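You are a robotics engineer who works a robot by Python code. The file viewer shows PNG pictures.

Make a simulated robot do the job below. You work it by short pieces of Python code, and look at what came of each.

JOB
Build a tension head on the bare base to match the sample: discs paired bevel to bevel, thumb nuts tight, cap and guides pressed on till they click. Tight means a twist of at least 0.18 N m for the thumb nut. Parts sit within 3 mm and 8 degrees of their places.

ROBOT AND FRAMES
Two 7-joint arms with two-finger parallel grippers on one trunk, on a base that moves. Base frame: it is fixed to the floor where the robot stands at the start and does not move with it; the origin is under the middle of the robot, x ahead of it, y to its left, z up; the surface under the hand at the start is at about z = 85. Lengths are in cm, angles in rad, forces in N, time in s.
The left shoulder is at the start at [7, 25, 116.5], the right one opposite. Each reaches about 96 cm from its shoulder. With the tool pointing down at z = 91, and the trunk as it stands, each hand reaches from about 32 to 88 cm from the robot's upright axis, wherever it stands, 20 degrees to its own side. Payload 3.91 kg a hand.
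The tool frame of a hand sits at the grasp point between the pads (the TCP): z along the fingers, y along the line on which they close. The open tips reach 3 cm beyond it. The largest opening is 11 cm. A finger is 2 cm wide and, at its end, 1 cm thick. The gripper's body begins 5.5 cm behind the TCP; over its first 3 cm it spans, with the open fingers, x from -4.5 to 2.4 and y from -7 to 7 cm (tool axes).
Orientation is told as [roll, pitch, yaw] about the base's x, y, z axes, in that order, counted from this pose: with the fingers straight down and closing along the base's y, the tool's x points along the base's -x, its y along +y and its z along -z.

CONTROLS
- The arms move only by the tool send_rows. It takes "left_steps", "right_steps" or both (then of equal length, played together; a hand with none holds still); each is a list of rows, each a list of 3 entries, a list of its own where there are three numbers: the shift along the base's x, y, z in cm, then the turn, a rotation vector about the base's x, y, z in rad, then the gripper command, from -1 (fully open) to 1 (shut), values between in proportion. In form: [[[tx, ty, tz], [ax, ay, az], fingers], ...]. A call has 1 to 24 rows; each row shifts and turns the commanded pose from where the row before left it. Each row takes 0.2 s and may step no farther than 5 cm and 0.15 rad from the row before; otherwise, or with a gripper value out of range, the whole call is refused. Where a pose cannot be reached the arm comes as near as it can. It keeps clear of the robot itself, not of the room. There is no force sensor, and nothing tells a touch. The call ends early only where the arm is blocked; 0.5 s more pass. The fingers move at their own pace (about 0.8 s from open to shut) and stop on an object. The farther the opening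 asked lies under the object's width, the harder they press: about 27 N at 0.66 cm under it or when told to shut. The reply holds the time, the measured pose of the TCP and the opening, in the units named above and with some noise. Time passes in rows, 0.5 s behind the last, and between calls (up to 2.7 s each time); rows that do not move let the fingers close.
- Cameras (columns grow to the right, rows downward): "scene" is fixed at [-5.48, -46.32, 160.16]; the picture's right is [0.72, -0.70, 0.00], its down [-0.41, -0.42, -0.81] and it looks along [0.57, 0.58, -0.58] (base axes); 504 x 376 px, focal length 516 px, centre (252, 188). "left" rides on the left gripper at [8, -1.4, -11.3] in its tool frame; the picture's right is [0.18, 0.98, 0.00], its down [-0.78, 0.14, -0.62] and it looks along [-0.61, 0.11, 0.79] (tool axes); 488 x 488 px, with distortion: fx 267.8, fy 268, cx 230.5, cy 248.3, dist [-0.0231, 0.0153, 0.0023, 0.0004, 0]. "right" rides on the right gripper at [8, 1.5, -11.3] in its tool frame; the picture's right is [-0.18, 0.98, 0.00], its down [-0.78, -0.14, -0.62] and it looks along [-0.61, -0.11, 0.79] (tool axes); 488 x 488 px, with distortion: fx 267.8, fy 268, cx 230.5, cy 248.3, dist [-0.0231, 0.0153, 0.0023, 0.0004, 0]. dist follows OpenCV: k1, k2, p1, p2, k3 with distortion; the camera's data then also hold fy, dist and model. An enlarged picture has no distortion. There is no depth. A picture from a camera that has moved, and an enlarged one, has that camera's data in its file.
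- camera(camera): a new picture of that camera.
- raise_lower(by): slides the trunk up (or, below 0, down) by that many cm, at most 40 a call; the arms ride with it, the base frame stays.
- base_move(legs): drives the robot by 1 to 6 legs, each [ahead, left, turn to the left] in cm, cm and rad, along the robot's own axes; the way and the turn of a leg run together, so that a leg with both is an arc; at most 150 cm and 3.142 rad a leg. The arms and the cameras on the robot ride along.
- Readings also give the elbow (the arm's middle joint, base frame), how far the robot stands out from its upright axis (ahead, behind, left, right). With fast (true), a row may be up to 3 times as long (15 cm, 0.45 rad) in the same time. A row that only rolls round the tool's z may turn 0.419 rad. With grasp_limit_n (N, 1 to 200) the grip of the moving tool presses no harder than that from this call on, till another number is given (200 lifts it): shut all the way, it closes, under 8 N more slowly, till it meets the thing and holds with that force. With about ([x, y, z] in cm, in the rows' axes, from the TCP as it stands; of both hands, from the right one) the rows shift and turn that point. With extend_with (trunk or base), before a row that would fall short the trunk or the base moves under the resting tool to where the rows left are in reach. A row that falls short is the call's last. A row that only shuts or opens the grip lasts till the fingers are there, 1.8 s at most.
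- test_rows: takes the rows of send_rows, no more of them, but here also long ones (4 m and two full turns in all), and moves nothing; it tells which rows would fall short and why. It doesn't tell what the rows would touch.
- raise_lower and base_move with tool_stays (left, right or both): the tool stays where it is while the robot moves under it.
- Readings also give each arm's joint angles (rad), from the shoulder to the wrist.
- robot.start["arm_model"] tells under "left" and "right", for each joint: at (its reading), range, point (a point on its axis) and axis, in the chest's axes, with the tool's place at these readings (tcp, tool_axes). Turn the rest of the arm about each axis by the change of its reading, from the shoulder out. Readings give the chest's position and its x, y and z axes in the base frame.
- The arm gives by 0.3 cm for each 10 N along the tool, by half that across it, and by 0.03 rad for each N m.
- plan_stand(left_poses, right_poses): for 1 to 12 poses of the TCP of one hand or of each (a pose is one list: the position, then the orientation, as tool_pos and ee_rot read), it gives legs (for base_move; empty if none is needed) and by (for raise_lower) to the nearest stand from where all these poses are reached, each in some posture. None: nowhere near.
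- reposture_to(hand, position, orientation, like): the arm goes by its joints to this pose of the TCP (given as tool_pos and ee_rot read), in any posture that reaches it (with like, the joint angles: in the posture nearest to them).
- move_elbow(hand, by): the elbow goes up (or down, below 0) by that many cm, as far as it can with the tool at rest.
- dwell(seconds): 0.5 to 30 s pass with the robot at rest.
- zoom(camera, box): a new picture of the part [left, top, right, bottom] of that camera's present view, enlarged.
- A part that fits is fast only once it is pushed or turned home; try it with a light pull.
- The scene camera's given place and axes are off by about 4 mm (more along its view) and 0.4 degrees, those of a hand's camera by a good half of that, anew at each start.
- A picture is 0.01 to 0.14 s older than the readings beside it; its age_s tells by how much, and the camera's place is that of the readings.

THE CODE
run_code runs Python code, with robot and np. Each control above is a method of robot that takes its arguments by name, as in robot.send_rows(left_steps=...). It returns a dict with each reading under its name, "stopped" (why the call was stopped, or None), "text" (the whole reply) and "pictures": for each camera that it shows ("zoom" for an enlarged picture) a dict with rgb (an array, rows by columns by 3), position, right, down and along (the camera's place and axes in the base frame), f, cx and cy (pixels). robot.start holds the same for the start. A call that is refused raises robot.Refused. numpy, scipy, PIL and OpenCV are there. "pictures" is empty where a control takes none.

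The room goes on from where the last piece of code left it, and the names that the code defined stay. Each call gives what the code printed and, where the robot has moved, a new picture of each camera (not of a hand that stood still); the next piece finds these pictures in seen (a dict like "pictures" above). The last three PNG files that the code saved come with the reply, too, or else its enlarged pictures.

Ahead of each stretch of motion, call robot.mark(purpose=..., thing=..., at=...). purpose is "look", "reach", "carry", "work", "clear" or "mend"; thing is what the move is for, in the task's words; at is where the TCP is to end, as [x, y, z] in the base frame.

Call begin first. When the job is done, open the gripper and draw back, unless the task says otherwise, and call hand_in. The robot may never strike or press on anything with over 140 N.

Request:
begin()

```text
The code runs in /workdir/runs/start0.
clock: 0.0
left_tool_pos: [61.52, 31.15, 119.47]
left_ee_rot: [0.0, 0.001, 0.004]
left_width: 10.99
left_joint angles: [1.763, 0.808, -1.271, 1.518, -1.452, 2.012, -2.382]
left_elbow: [35.42, 52.62, 122.71]
right_tool_pos: [48.17, -13.58, 119.15]
right_ee_rot: [0.001, 0.0, 0.0]
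right_width: 10.98
right_joint angles: [1.712, 0.6, -1.129, 1.916, -1.264, 2.011, -1.73]
right_elbow: [40.52, -46.03, 122.21]
trunk travel left (down, up): [-60.0, 34.0]
robot x, y, heading: [0.32, 0.57, 0.001]
stands out: [67.3, 29.0, 60.8, 54.1]
chest position: [0.5, -0.01, 116.56]
chest axes: [[1.0, 0.0, -0.0041], [0.0, 1.0, -0.0005], [0.0041, 0.0005, 1.0]]
at 0 s; pictures: scene, right, left
```

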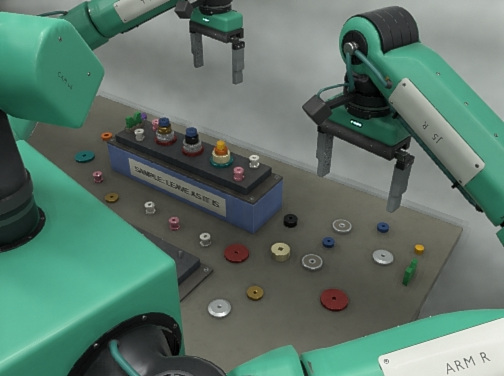

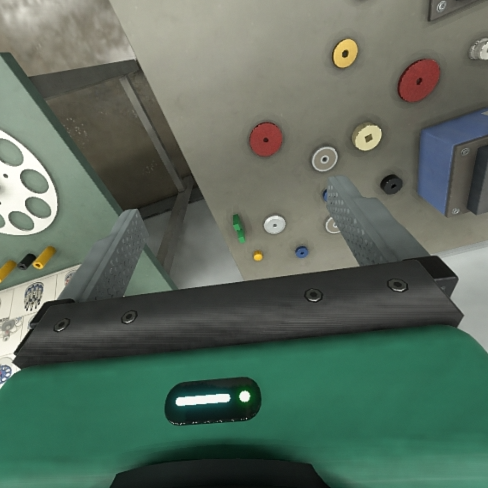

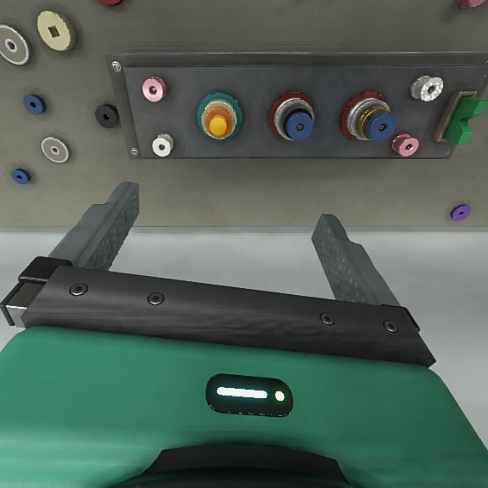

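```python
import numpy as np, json
print(robot.start.keys())
for k,v in robot.start['pictures'].items():
    print(k,{a:b for a,b in v.items() if a!='rgb'})
print(robot.start['arm_model'])
r=robot.zoom(camera='scene',box=[100,90,290,230])
print({a:b for a,b in r['pictures']['zoom'].items() if a!='rgb'}, r['pictures']['zoom']['rgb'].shape)
r=robot.zoom(camera='scene',box=[200,190,440,340])
r=robot.zoom(camera='scene',box=[40,110,230,310])
```

```text
dict_keys(['stopped', 'text', 'clock', 'left_tool_pos', 'left_ee_rot', 'left_width', 'left_joint angles', 'left_elbow', 'right_tool_pos', 'right_ee_rot', 'right_width', 'right_joint angles', 'right_elbow', 'trunk travel left (down, up)', 'robot x, y, heading', 'stands out', 'chest position', 'chest axes', 'pictures', 'arm_model'])
scene {'position': array([ -5.48, -46.32, 160.16]), 'right': array([ 0.7158, -0.6983,  0.    ]), 'down': array([-0.4066, -0.4168, -0.813 ]), 'along': array([ 0.5677,  0.5819, -0.5823]), 'f': 516.5, 'cx': 252.0, 'cy': 188.0, 'age_s': 0.078}
right {'position': array([ 40.28, -12.04, 130.43]), 'right': array([ 0.1783,  0.9839, -0.0016]), 'down': array([ 0.7763, -0.1397,  0.6146]), 'along': array([ 0.6046, -0.1108, -0.7888]), 'f': 267.8, 'cx': 230.5, 'cy': 248.3, 'fy': 268.0, 'dist': array([-0.0231,  0.0153,  0.0023,  0.0004,  0.    ]), 'model': 'radial', 'age_s': 0.097}
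left {'position': array([ 53.42,  29.68, 130.8 ]), 'right': array([-1.800e-01,  9.837e-01, -9.000e-04]), 'down': array([0.7763, 0.1426, 0.6141]), 'along': array([ 0.6041,  0.1098, -0.7893]), 'f': 267.8, 'cx': 230.5, 'cy': 248.3, 'fy': 268.0, 'dist': array([-0.0231,  0.0153,  0.0023,  0.0004,  0.    ]), 'model': 'radial', 'age_s': 0.064}
{'left': {'at': [1.76261, 0.80791, -1.2699, 1.51931, -1.45142, 2.01184, -2.38237], 'range': [[-1.15192, 2.96706], [-0.40143, 2.56563], [-2.56563, 2.56563], [0.03491, 2.51327], [-2.86234, 2.86234], [-2.00713, 2.00713], [-3.00197, 3.00197]], 'point': [[6.52, 17.38, 0.07], [6.52, 24.94, 0.07], [14.66, 33.61, 1.69], [34.87, 52.53, 6.32], [43.9, 46.68, 11.65], [60.34, 31.03, 22.5], [60.38, 31.03, 17.0]], 'axis': [[0.0, -1.0, -0.0005], [-0.1947, -0.0005, 0.9809], [-0.6777, -0.7228, -0.1349], [0.3961, -0.2044, -0.8952], [-0.6536, 0.622, -0.4312], [0.6876, 0.7261, 0.0054], [-0.0072, -0.0006, 1.0]], 'slides': [False, False, False, False, False, False, False], 'tcp': [60.48, 31.04, 3.5], 'tool_axes': [[-1.0, -0.0011, -0.0072], [-0.0011, 1.0, 0.0006], [0.0072, 0.0006, -1.0]]}, 'right': {'at': [1.71164, 0.60074, -1.12993, 1.91707, -1.26344, 2.0101, -1.73014], 'range': [[-1.15192, 2.96706], [-0.40143, 2.56563], [-2.56563, 2.56563], [0.03491, 2.51327], [-2.86234, 2.86234], [-2.00713, 2.00713], [-3.00197, 3.00197]], 'point': [[6.52, -17.5, 0.05], [6.52, -25.06, 0.05], [16.32, -31.84, 1.47], [40.06, -46.18, 5.8], [43.56, -36.16, 11.41], [47.11, -13.69, 22.15], [47.15, -13.68, 16.65]], 'axis': [[0.0, -1.0, -0.0005], [0.1445, 0.0005, -0.9895], [0.8162, -0.5654, 0.1189], [-0.3694, -0.3524, 0.8598], [0.1409, 0.8933, 0.4267], [-0.9872, 0.1591, -0.0071], [0.0072, 0.0004, -1.0]], 'slides': [False, False, False, False, False, False, False], 'tcp': [47.25, -13.68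, 3.15], 'tool_axes': [[-1.0, 0.0003, -0.0072], [0.0003, 1.0, 0.0004], [0.0072, 0.0004, -1.0]]}}
{'position': array([ -5.48, -46.32, 160.16]), 'right': array([ 0.7158, -0.6983,  0.    ]), 'down': array([-0.4066, -0.4168, -0.813 ]), 'along': array([ 0.5677,  0.5819, -0.5823]), 'f': 1370.2, 'cx': 403.2, 'cy': 262.3, 'age_s': 0.078} (376, 504, 3)
at 0 s; pictures: 002_zoom.png, 003_zoom.png, 004_zoom.png
```

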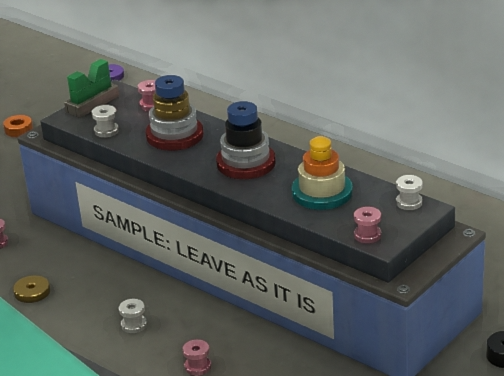

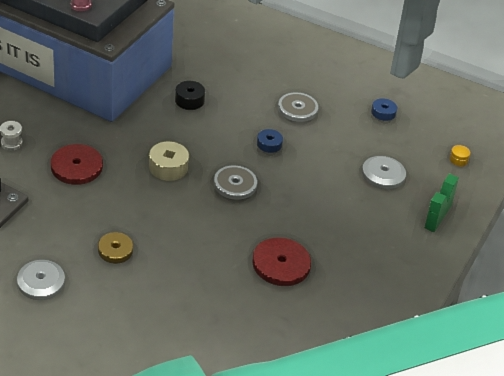

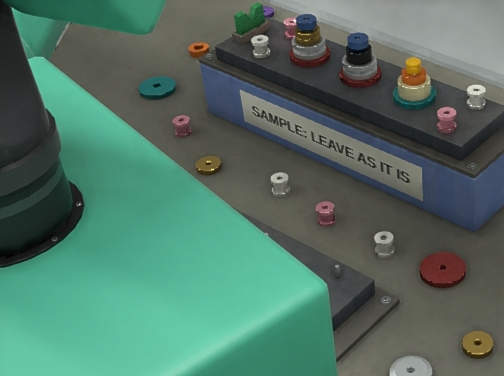

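```python
from PIL import Image
import cv2
def zz(cam,box,name=None,scale=2):
    r=robot.zoom(camera=cam,box=box)
    p=r['pictures']['zoom']
    if name:
        im=Image.fromarray(p['rgb']); im=im.resize((im.width*scale,im.height*scale),Image.LANCZOS); im.save(name)
    return p
Z={}
Z['s1']=zz('scene',[140,106,210,158],'a.png')
Z['s2']=zz('scene',[195,132,270,188],'b.png')
Z['s3']=zz('scene',[96,100,166,152],'c.png')
```

```text
at 0 s; pictures: a.png, b.png, c.png
```

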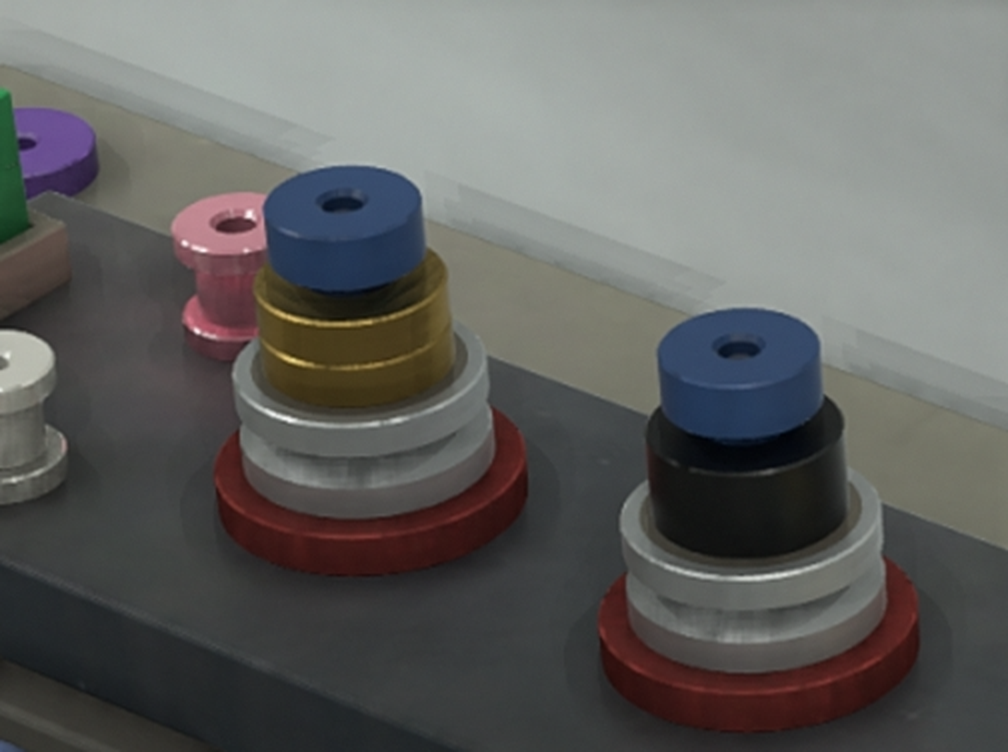

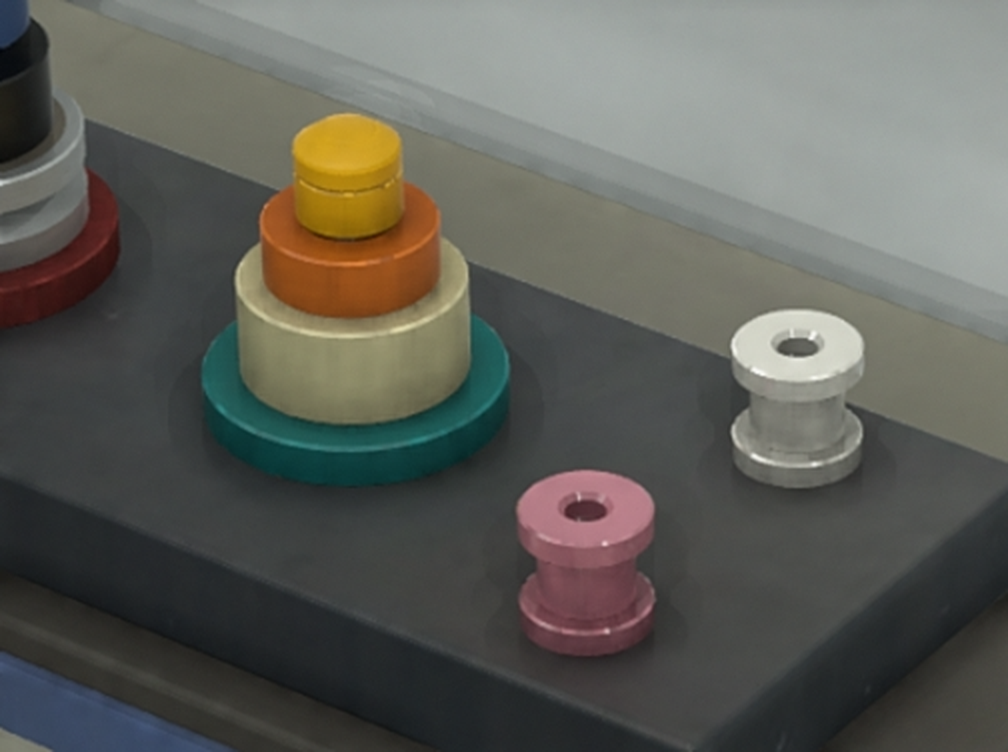

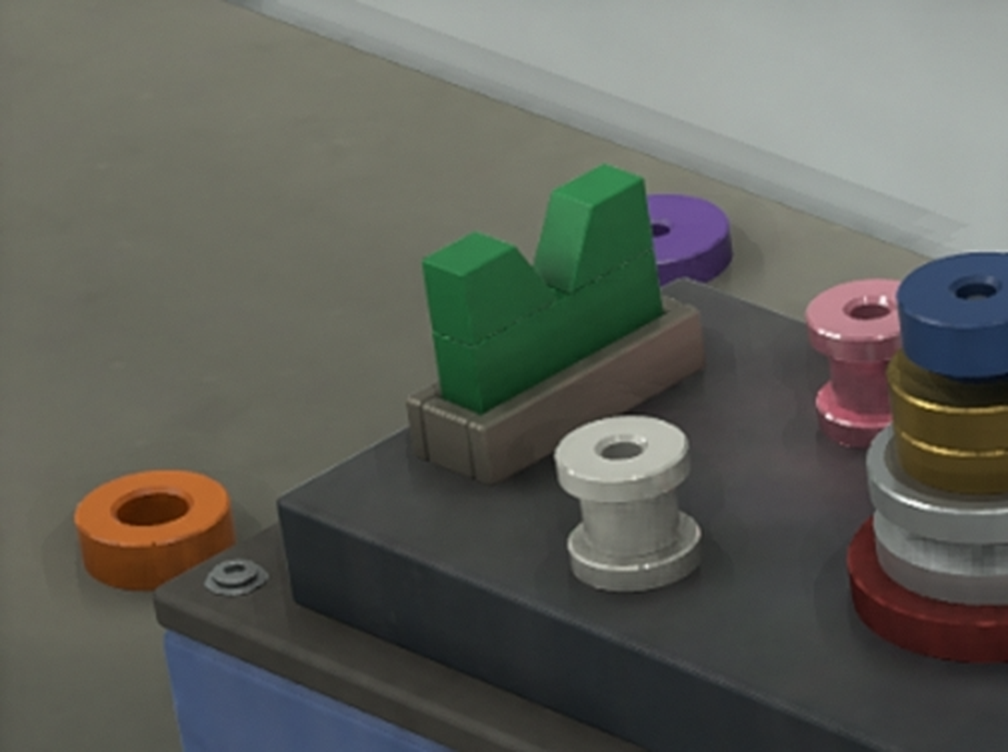

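```python
Z['l1']=zz('left',[130,50,260,180],'a.png')
Z['l2']=zz('left',[260,50,400,190],'b.png')
Z['l3']=zz('left',[368,50,488,170],'c.png')
```

```text
at 0 s; pictures: a.png, b.png, c.png
```

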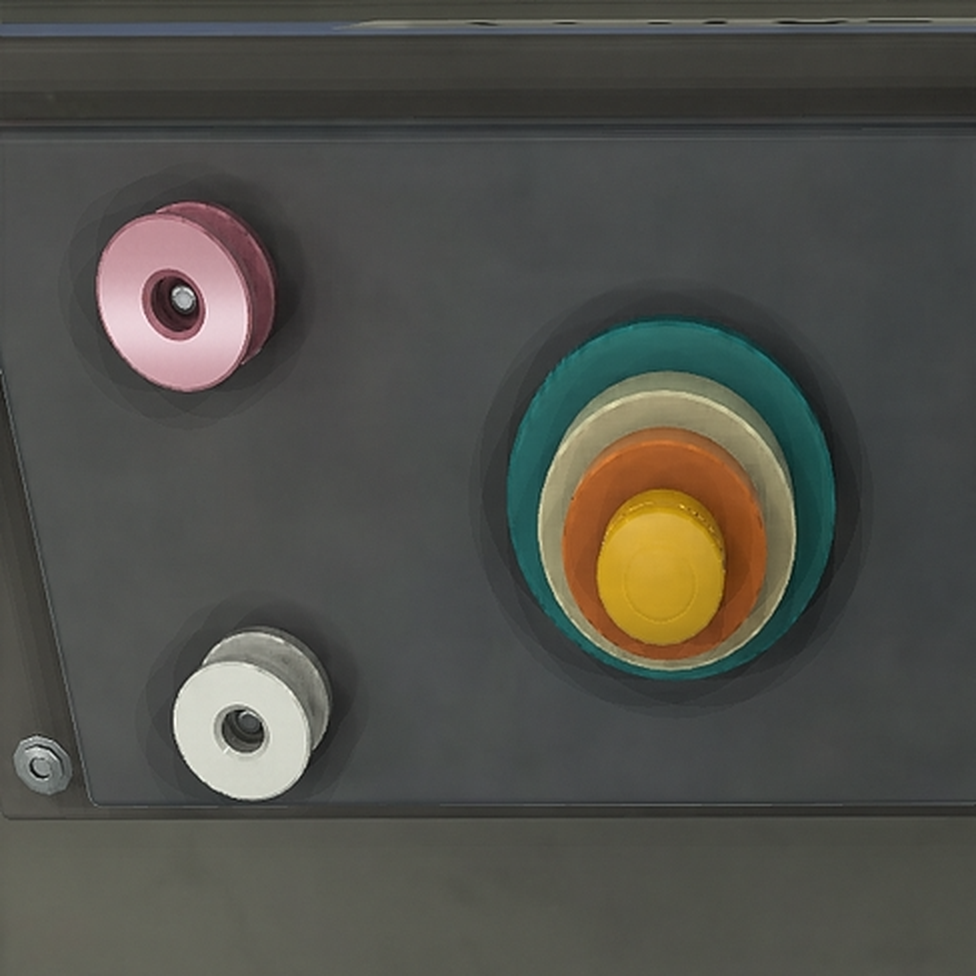

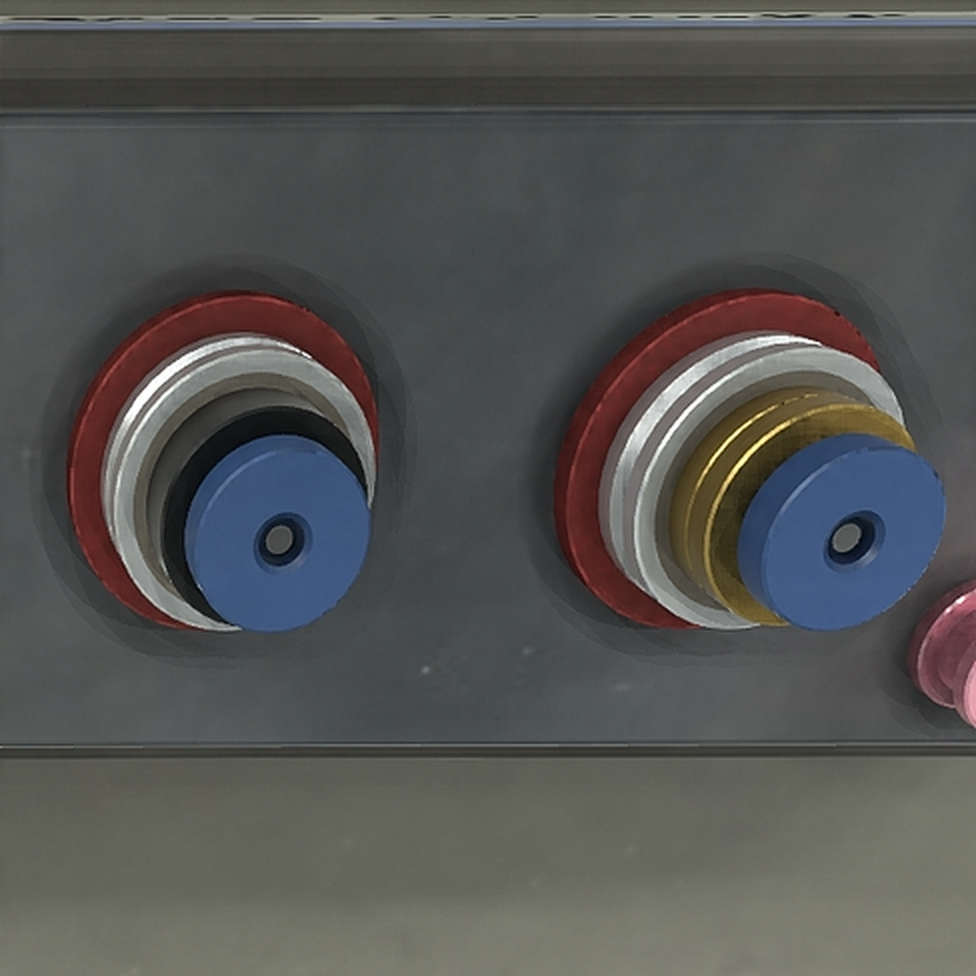

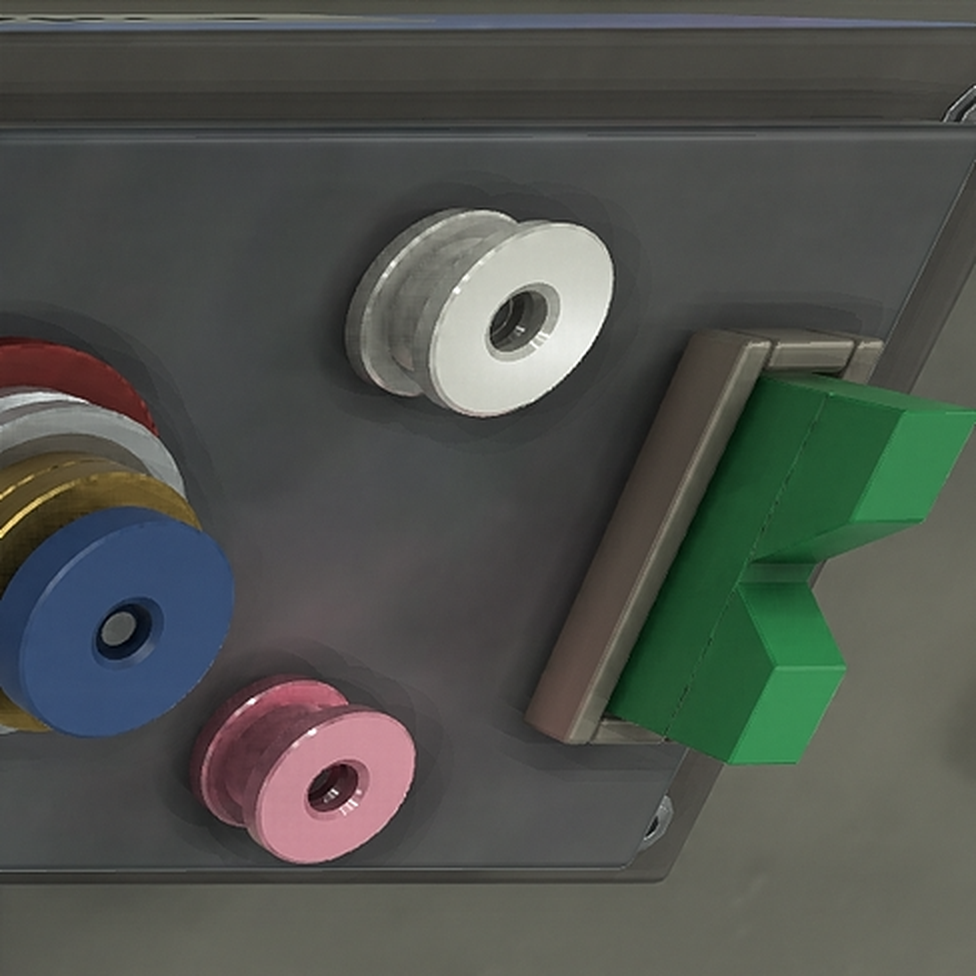

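```python
Z['s4']=zz('scene',[265,205,365,280],'a.png')
Z['s5']=zz('scene',[350,212,450,287],'b.png')
Z['s6']=zz('scene',[180,235,290,325],'c.png')
```

```text
at 0 s; pictures: a.png, b.png, c.png
```

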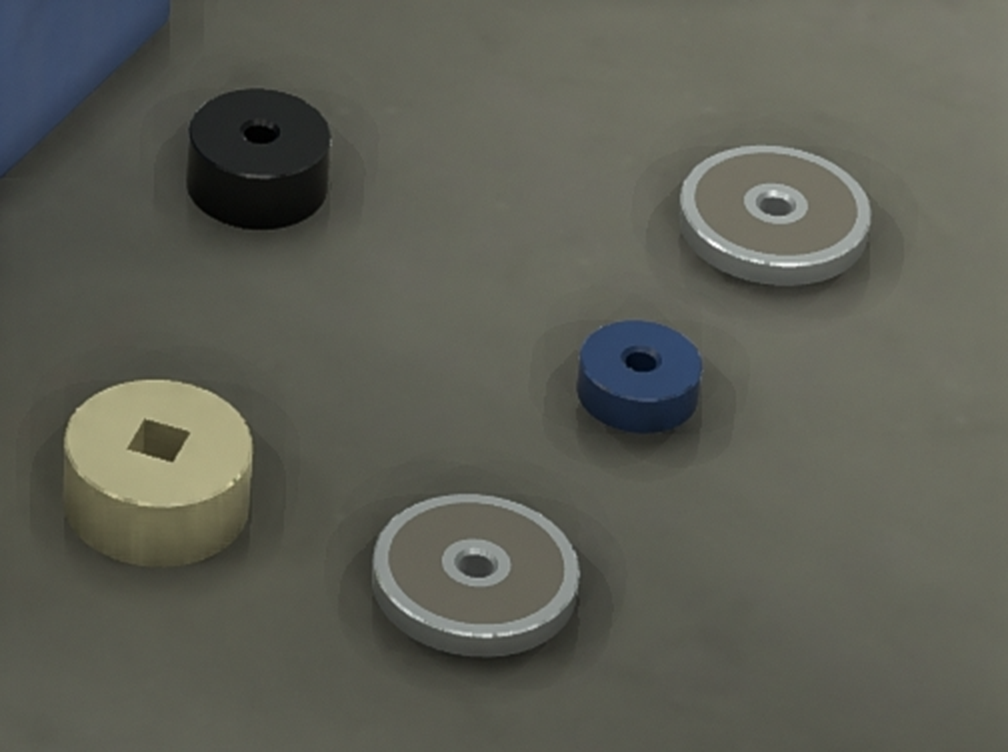

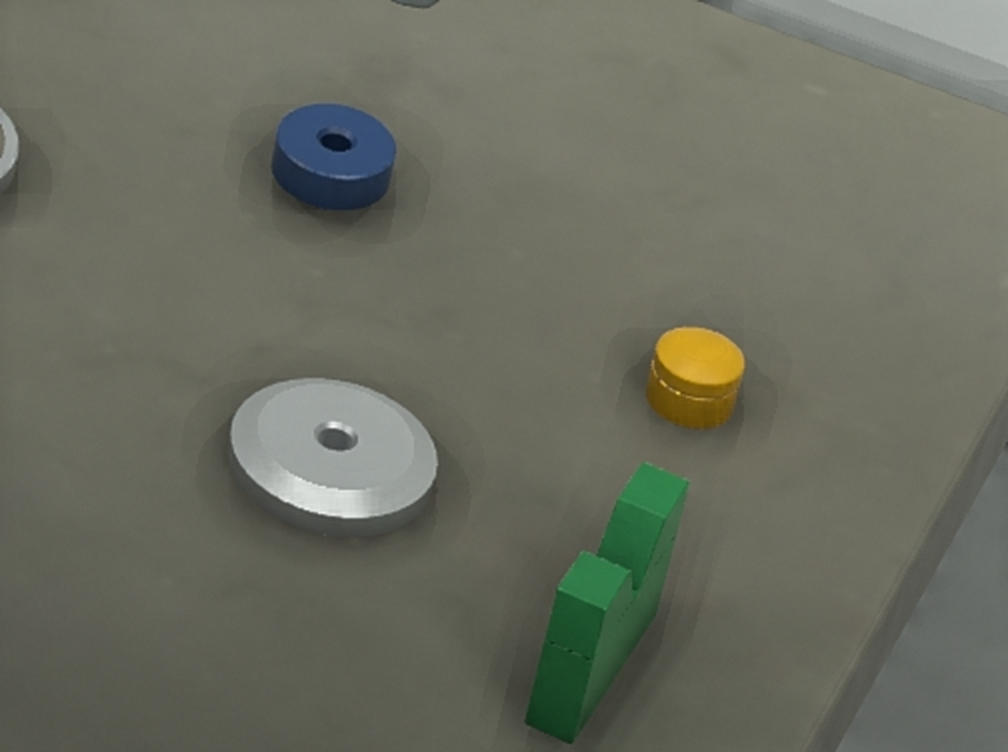

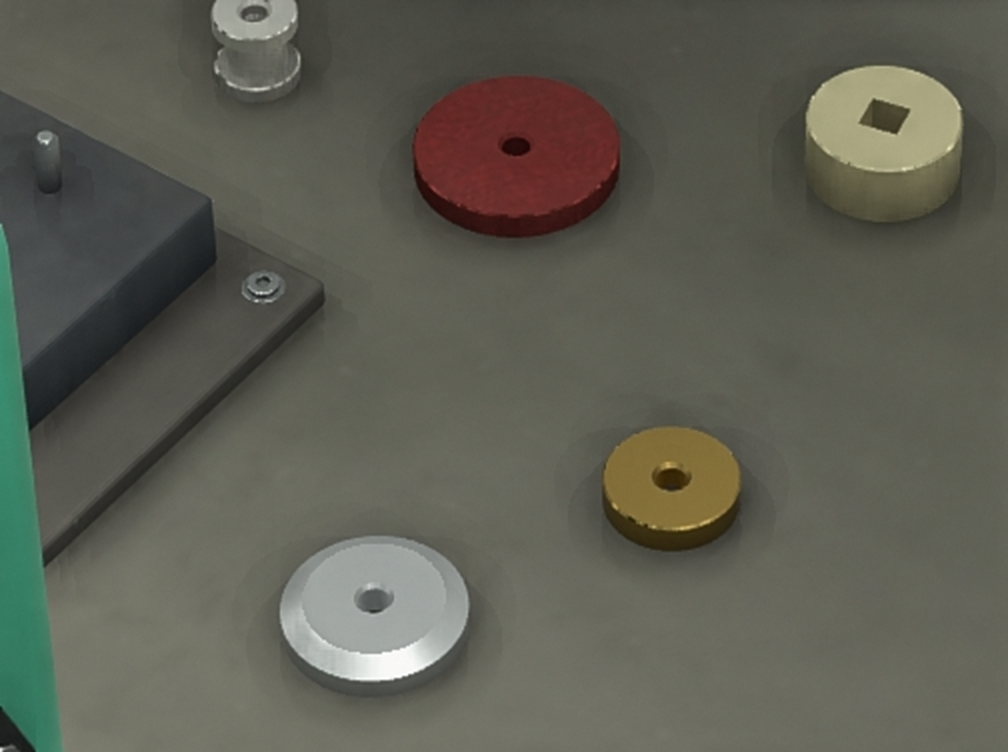

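```python
Z['r1']=zz('right',[220,150,360,290],'a.png')
Z['r2']=zz('right',[290,100,420,230],'b.png')
Z['r3']=zz('right',[320,0,488,168],'c.png')
```

```text
at 0 s; pictures: a.png, b.png, c.png
```

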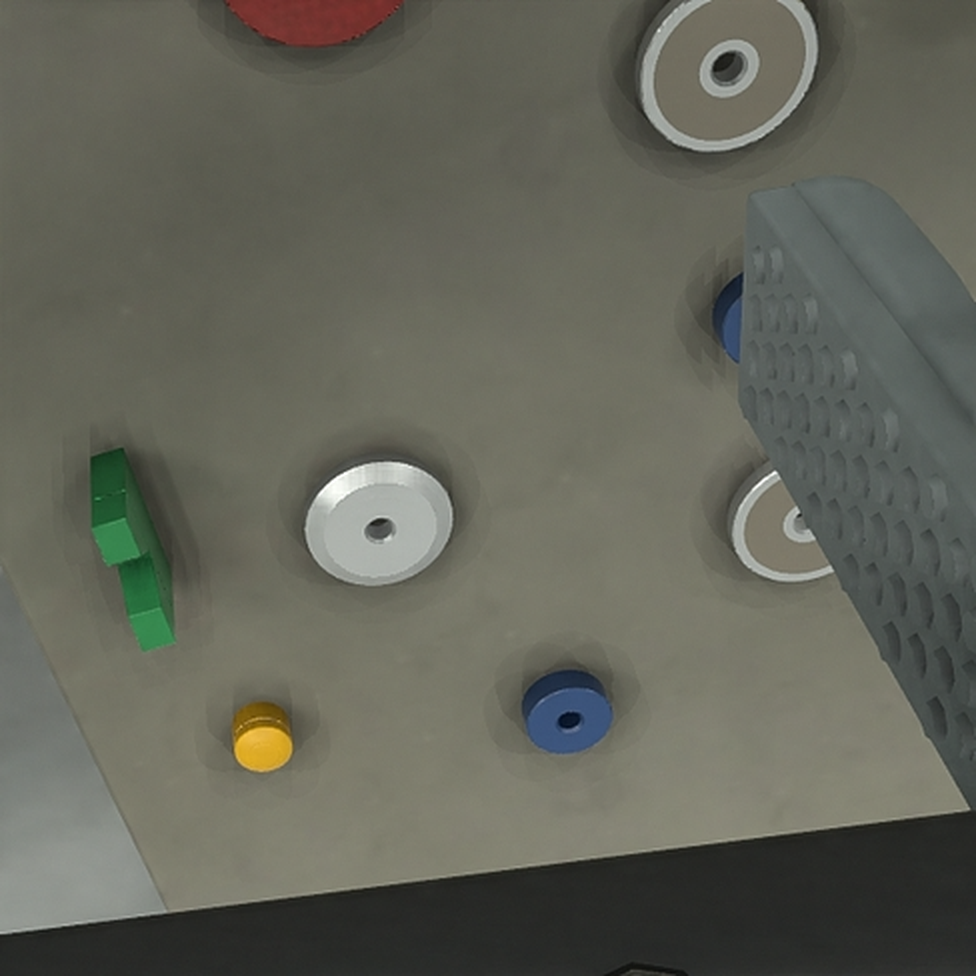

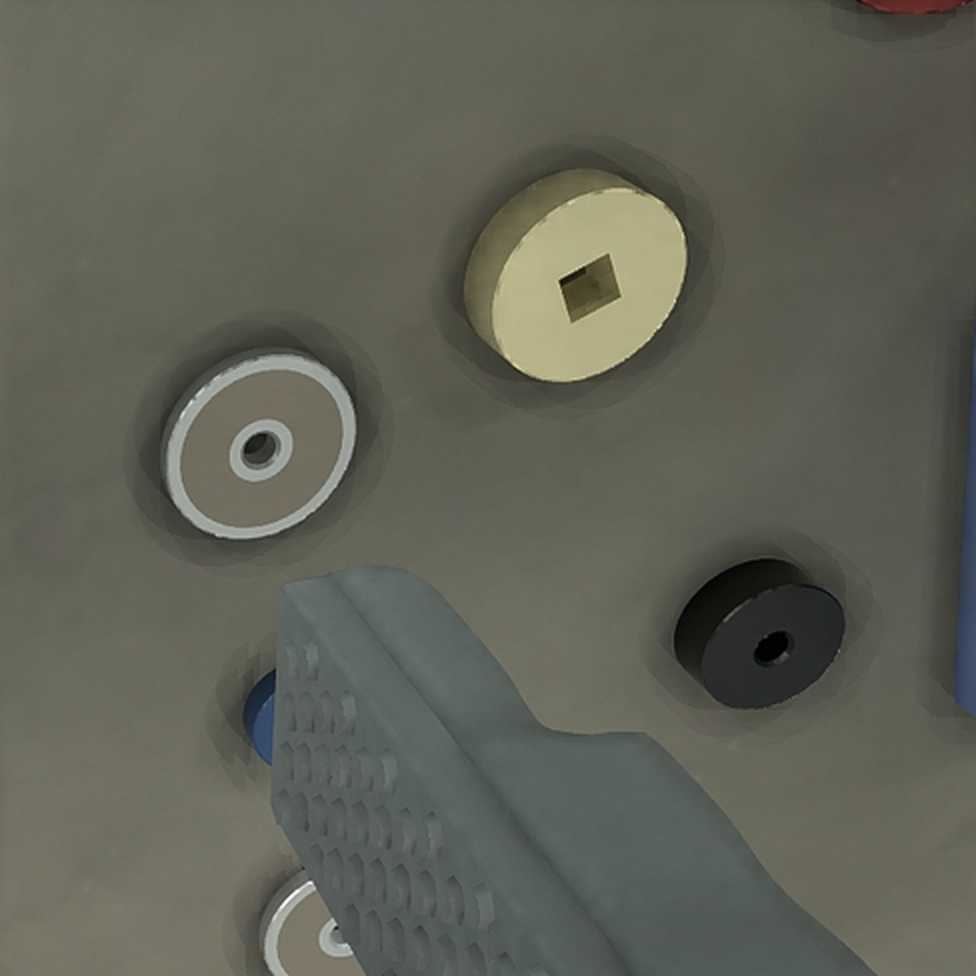

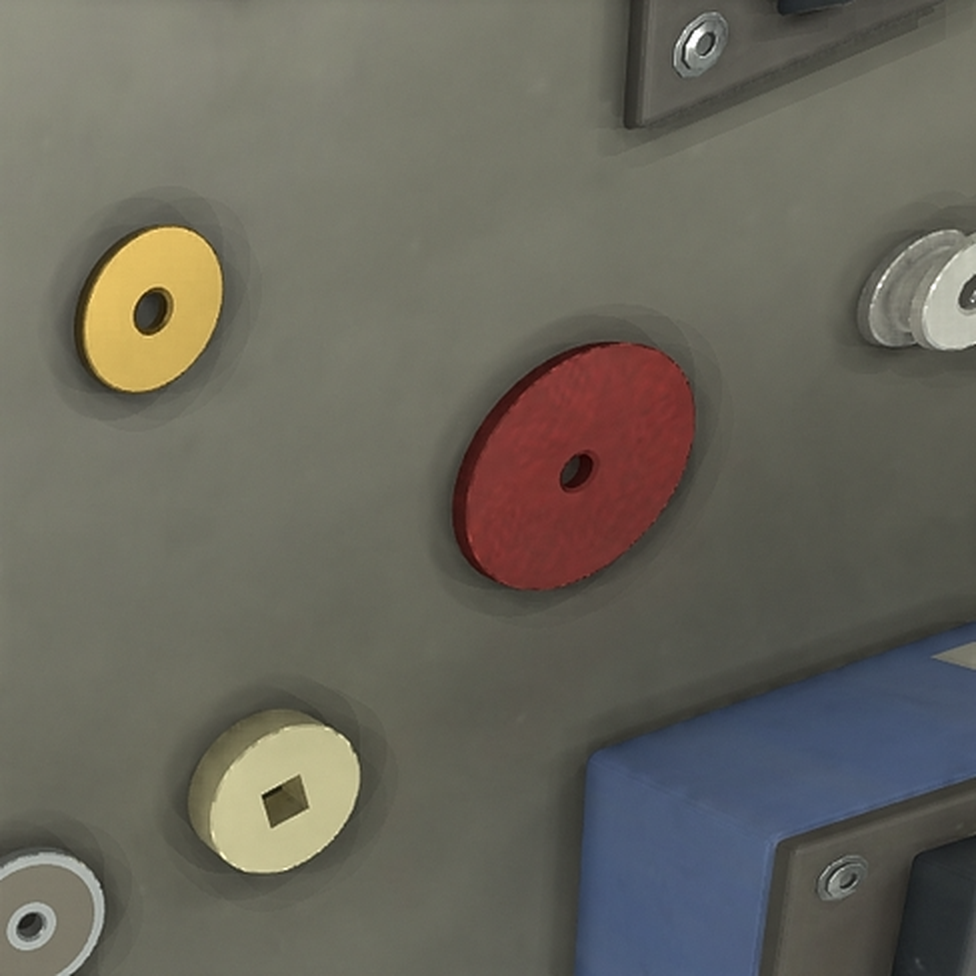

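```python
def ray(p,u,v):
    if 'dist' in p and p['dist'] is not None and np.any(p['dist']):
        K=np.array([[p['f'],0,p['cx']],[0,p.get('fy',p['f']),p['cy']],[0,0,1]])
        x,y=cv2.undistortPoints(np.array([[[u,v]]],float),K,np.array(p['dist']))[0,0]
    else:
        x=(u-p['cx'])/p['f']; y=(v-p['cy'])/p.get('fy',p['f'])
    d=x*np.array(p['right'])+y*np.array(p['down'])+np.array(p['along'])
    return np.array(p['position'],float), d/np.linalg.norm(d)
def onz(p,u,v,z):
    o,d=ray(p,u,v); return o+d*(z-o[2])/d[2]
def proj(p,X):
    X=np.atleast_2d(X)-np.array(p['position'])
    x=X@p['right']/(X@p['along']); y=X@p['down']/(X@p['along'])
    if 'dist' in p and np.any(p['dist']):
        k1,k2,p1,p2,k3=p['dist']; r2=x*x+y*y; k=1+k1*r2+k2*r2**2+k3*r2**3
        x,y=x*k+2*p1*x*y+p2*(r2+2*x*x), y*k+p1*(r2+2*y*y)+2*p2*x*y
    return np.stack([p['f']*x+p['cx'],p.get('fy',p['f'])*y+p['cy']],-1)
def tri(rs):
    A=np.zeros((3,3));b=np.zeros(3)
    for o,d in rs:
        M=np.eye(3)-np.outer(d,d);A+=M;b+=M@o
    X=np.linalg.solve(A,b)
    return X,[round(float(np.linalg.norm(np.cross(X-o,d))),3) for o,d in rs]
np.set_printoptions(precision=3,suppress=True,linewidth=150)
h=lambda k,u,v: ray(Z[k],u/2,v/2)
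print('cream',tri([h('s4',158,440),h('r2',589,288)]))
print('black',tri([h('s4',260,130),h('r2',773,648)]))
print('discD1',tri([h('s4',476,562),h('r2',261,450)]))
print('nut2',tri([h('s5',337,138),h('r1',570,721)]))
print('discU2',tri([h('s5',336,435),h('r1',379,529)]))
print('red1',tri([h('s6',515,145),h('r3',578,471)]))
print('brass1',tri([h('s6',671,475),h('r3',153,311)]))
print('screw',tri([h('s6',263,282),h('r3',705,43)]))
print('S nutA',tri([h('s1',343,201),h('l2',853,539)]))
print('S nutB',tri([h('s1',739,347),h('l2',282,540)]))
print('S pinkR',tri([h('s2',585,507),h('l1',174,303)]))
print('S whiteR',tri([h('s2',797,344),h('l1',242,729)]))
print('S whiteL',tri([h('s3',623,448),h('l3',522,320)]))
print('S pinkL',tri([h('s3',868,309),h('l3',337,789)]))
print('S cap',tri([h('s2',347,145),h('l1',660,578)]))
S=robot.start['pictures']['scene']
for n,(u,v) in dict(red2=(334,298),discU1=(219,306),white1=(205,235),pink1=(174,219),white2=(150,204),brass2=(111,197),pink2=(98,173),teal=(85,156),orange=(107,135),purple=(142,116),corner=(213,269),pin=(190,255),green=(410,278),cap=(419,248),tabcorner=(463,226)).items():
    print(n,onz(S,u,v,86))
print('bare pin base',onz(Z['s6'],49/2,187/2,87.4))
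```

```text
cream (array([56.324,  7.978, 85.332]), [0.251, 0.251])
black (array([66.106, 13.832, 84.887]), [0.303, 0.303])
discD1 (array([58.855,  1.208, 84.792]), [0.264, 0.264])
nut2 (array([77.659, -3.408, 86.406]), [0.303, 0.303])
discU2 (array([70.218, -8.52 , 85.66 ]), [0.271, 0.271])
red1 (array([49.73 , 14.873, 83.982]), [0.194, 0.194])
brass1 (array([44.274,  3.594, 84.539]), [0.182, 0.182])
screw (array([41.558, 15.299, 84.427]), [0.132, 0.132])
S nutA (array([ 57.047,  47.226, 100.936]), [0.676, 0.676])
S nutB (array([ 58.487,  38.454, 101.302]), [0.672, 0.672])
S pinkR (array([58.39 , 22.536, 98.036]), [0.599, 0.599])
S whiteR (array([64.209, 23.626, 98.167]), [0.572, 0.572])
S whiteL (array([53.04 , 52.635, 97.16 ]), [0.64, 0.64])
S pinkL (array([59.094, 53.812, 97.175]), [0.698, 0.698])
S cap (array([ 60.034,  29.977, 100.976]), [0.644, 0.644])
red2 [52.905 -8.794 86.   ]
discU1 [35.95  4.98 86.  ]
white1 [47.129 22.33  86.   ]
pink1 [45.66  31.511 86.   ]
white2 [45.029 39.975 86.   ]
brass2 [39.927 48.827 86.   ]
pink2 [43.114 60.165 86.   ]
teal [44.912 69.885 86.   ]
orange [55.241 75.682 86.   ]
purple [69.149 78.404 86.   ]
corner [41.524 13.157 86.   ]
pin [40.782 19.634 86.   ]
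green [ 67.845 -16.034  86.   ]
cap [ 76.917 -12.601  86.   ]
tabcorner [ 90.403 -15.603  86.   ]
bare pin base [38.086 19.178 87.4  ]
at 0 s; pictures: none, as the robot has not moved
```

```python
from scipy.spatial.transform import Rotation as Rot
y0=0.17
RP=[[77,-12.6,88.5],[77.6,-3.4,88.5],[68,-16,89],[36,5,88],[31,43,91],[31,43,103],[29,53,93],[34,25.5,91],[66,14,89],[77,-12.6,98]]
LP=[[55,76,88.5],[45,70,88],[43,60,89],[34,25.5,91],[31,43,92],[27,48,91],[33,49,91]]
r=robot.plan_stand(left_poses=[p+[0,0,y0] for p in LP],right_poses=[p+[0,0,y0] for p in RP])
print(r['text'])
for p in RP:
    c=np.array(robot.start['right_tool_pos'])
    r=robot.test_rows(right_steps=[[list(np.array(p)-c),[0,0,y0],-1]])
    print(p,r['text'])
for p in LP+RP:
    c=np.array(robot.start['left_tool_pos'])
    r=robot.test_rows(left_steps=[[list(np.array(p)-c),[0,0,y0],-1]])
    print('L',p,r['text'])
```

```text
legs: [[7.5, 22.5, 0.0], [0.0, 0.0, 0.262]]
by: 20.0
[77, -12.6, 88.5] every row is in reach
[77.6, -3.4, 88.5] every row is in reach
[68, -16, 89] every row is in reach
[36, 5, 88] every row is in reach
[31, 43, 91] right hand would fall short: row 1 (row 1: joint 2 at its end (1 is at the shoulder); short by 16.3 cm and 0.035 rad; no clear posture reaches the last pose from here; it does with the base 0.0 cm ahead and 20.0 to the left; with extend_with the robot looks for a place from which the rows are in reach)
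[31, 43, 103] right hand would fall short: row 1 (row 1: joint 2 at its end (1 is at the shoulder); short by 15.2 cm and 0.035 rad; no clear posture reaches the last pose from here; it does with the base 0.0 cm ahead and 20.0 to the left; with extend_with the robot looks for a place from which the rows are in reach)
[29, 53, 93] right hand would fall short: row 1 (row 1: joint 2 at its end (1 is at the shoulder); short by 26.4 cm and 0.052 rad; no clear posture reaches the last pose from here; it does with the base 0.0 cm ahead and 30.0 to the left; with extend_with the robot looks for a place from which the rows are in reach)
[34, 25.5, 91] every row is in reach
[66, 14, 89] every row is in reach
[77, -12.6, 98] every row is in reach
L [55, 76, 88.5] left hand would fall short: row 1 (row 1: joint 7 at its end (1 is at the shoulder); short by 12.6 cm and 0.035 rad; another posture of the arm reaches the last pose; with extend_with the robot looks for a place from which the rows are in reach)
L [45, 70, 88] left hand would fall short: row 1 (row 1: joint 7 at its end (1 is at the shoulder); short by 2.1 cm and 0.0 rad; another posture of the arm reaches the last pose; with extend_with the robot looks for a place from which the rows are in reach)
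L [43, 60, 89] every row is in reach
L [34, 25.5, 91] every row is in reach
L [31, 43, 92] every row is in reach
L [27, 48, 91] every row is in reach
L [33, 49, 91] every row is in reach
L [77, -12.6, 88.5] left hand would fall short: row 1 (row 1: joint 2 at its end (1 is at the shoulder); short by 3.9 cm and 0.017 rad; no clear posture reaches the last pose from here; it does with the base 10.0 cm ahead and 0.0 to the left; it does with the tool turned by [-0.297, -0.436, 0.0] rad about the base axes; with extend_with the robot looks for a place from which the rows are in reach)
L [77.6, -3.4, 88.5] every row is in reach
L [68, -16, 89] every row is in reach
L [36, 5, 88] every row is in reach
L [31, 43, 91] every row is in reach
L [31, 43, 103] every row is in reach
L [29, 53, 93] every row is in reach
L [34, 25.5, 91] every row is in reach
L [66, 14, 89] every row is in reach
L [77, -12.6, 98] left hand would fall short: row 1 (row 1: joint 2 at its end (1 is at the shoulder); short by 3.1 cm and 0.017 rad; no clear posture reaches the last pose from here; it does with the base 10.0 cm ahead and 0.0 to the left; it does with the tool turned by [-0.297, -0.436, 0.0] rad about the base axes; with extend_with the robot looks for a place from which the rows are in reach)
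at 0 s; pictures: scene
```

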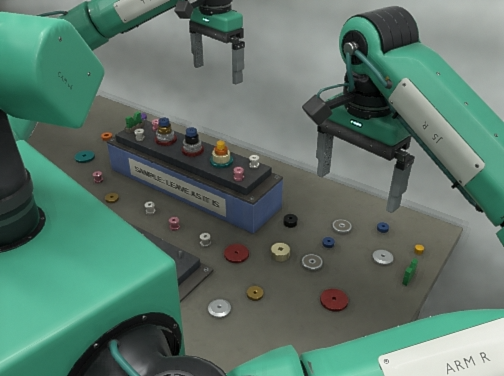

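```python
Z['lf1']=zz('left',[70,170,160,260],'a.png')
Z['lf2']=zz('left',[290,200,380,290],'b.png')
for i in range(6):
    r=robot.camera(camera='left')
    p=r['pictures']['left']
    print(r.get('left_tool_pos'),r.get('left_ee_rot'),r.get('left_width'),p['position'],p['along'],p['right'])
print(r['text'])
print({a:b for a,b in Z['lf1'].items() if a!='rgb'})
```

```text
None None None [ 53.42  29.68 130.8 ] [ 0.604  0.11  -0.789] [-0.18   0.984 -0.001]
None None None [ 53.42  29.68 130.8 ] [ 0.604  0.11  -0.789] [-0.18   0.984 -0.001]
None None None [ 53.42  29.68 130.8 ] [ 0.604  0.11  -0.789] [-0.18   0.984 -0.001]
None None None [ 53.42  29.68 130.8 ] [ 0.604  0.11  -0.789] [-0.18   0.984 -0.001]
None None None [ 53.42  29.68 130.8 ] [ 0.604  0.11  -0.789] [-0.18   0.984 -0.001]
None None None [ 53.42  29.68 130.8 ] [ 0.604  0.11  -0.789] [-0.18   0.984 -0.001]
taken
{'position': array([ 53.42,  29.68, 130.8 ]), 'right': array([-0.18 ,  0.984, -0.001]), 'down': array([0.776, 0.143, 0.614]), 'along': array([ 0.604,  0.11 , -0.789]), 'f': 1429.2, 'cx': 864.6, 'cy': 424.2, 'age_s': 0.064}
at 0 s; pictures: a.png, b.png
```

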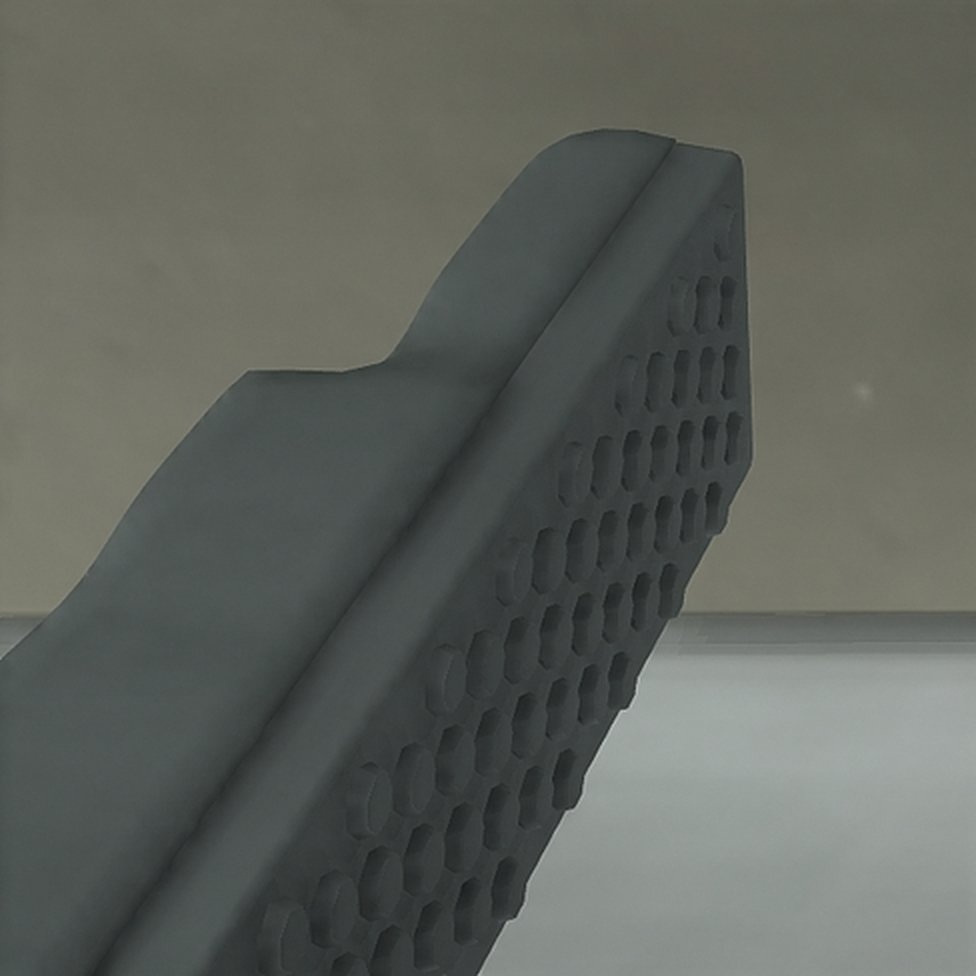

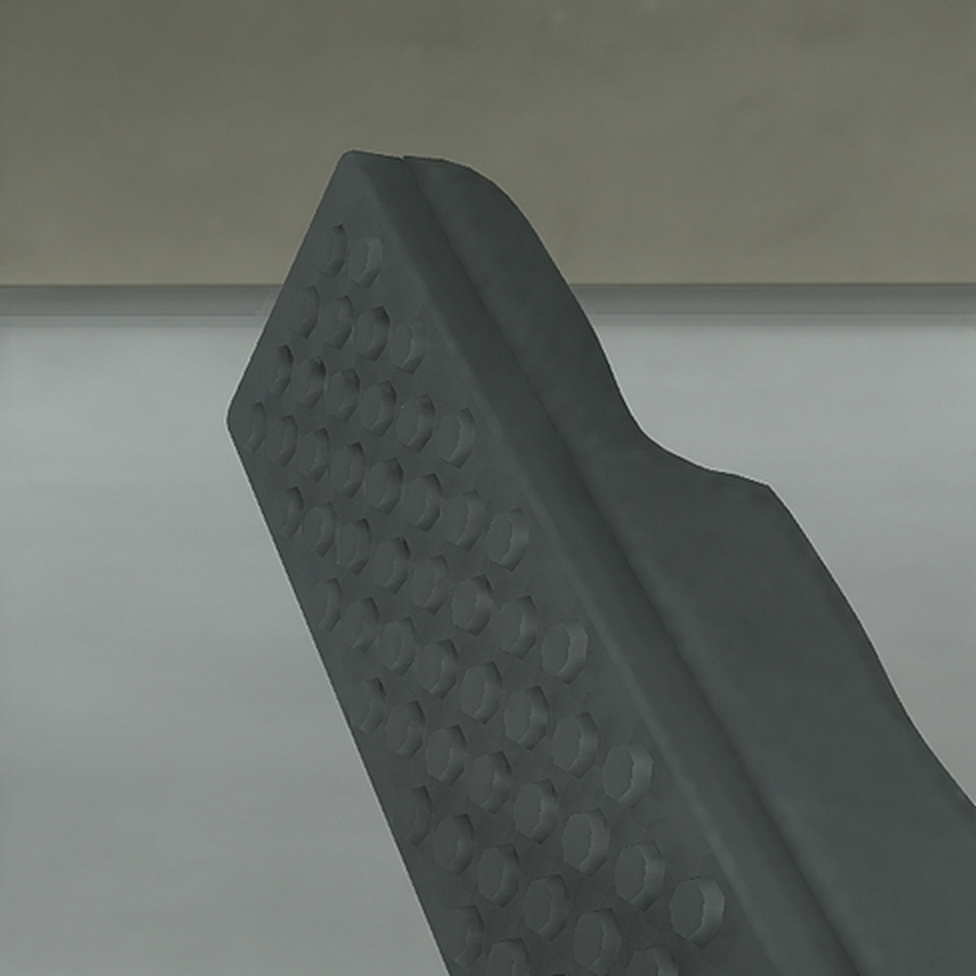

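```python
R0=np.diag([-1.,1,-1])
def Rof(rpy): return Rot.from_euler('xyz',rpy).as_matrix()@R0
st=robot.start
Rt=Rof(st['left_ee_rot']); pt=np.array(st['left_tool_pos'])
for k,u,v,y in [('lf1',742,152,-5.5),('lf1',753,468,-5.5),('lf2',345,149,5.5),('lf2',225,418,5.5)]:
    o,d=h(k,u,v); o=Rt.T@(o-pt); d=Rt.T@d
    print(k,o,o+d*(y-o[1])/d[1], o+d*(3-o[2])/d[2])
for s in ['left','right']:
    Rt=Rof(st[s+'_ee_rot']); pt=np.array(st[s+'_tool_pos']); p=st['pictures'][s]
    print(Rt.T@(p['position']-pt),Rt.T@p['right'],Rt.T@p['down'],Rt.T@p['along'])
Z['t1']=zz('scene',[225,150,315,240],'a.png')
Z['t2']=zz('scene',[60,120,160,215],'b.png')
Z['t3']=zz('left',[0,0,150,200],'c.png')
```

```text
lf1 [  8.117  -1.438 -11.322] [ 0.848 -5.5    2.974] [ 0.835 -5.507  3.   ]
lf1 [  8.117  -1.438 -11.322] [-1.114 -5.5    2.968] [-1.135 -5.509  3.   ]
lf2 [  8.117  -1.438 -11.322] [0.903 5.5   2.837] [0.819 5.58  3.   ]
lf2 [  8.117  -1.438 -11.322] [-0.999  5.5    2.83 ] [-1.109  5.583  3.   ]
[  8.117  -1.438 -11.322] [0.176 0.984 0.001] [-0.776  0.139 -0.615] [-0.605  0.107  0.789]
[  7.89    1.551 -11.278] [-0.178  0.984  0.003] [-0.776 -0.139 -0.615] [-0.605 -0.112  0.789]
at 0 s; pictures: a.png, b.png, c.png
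```

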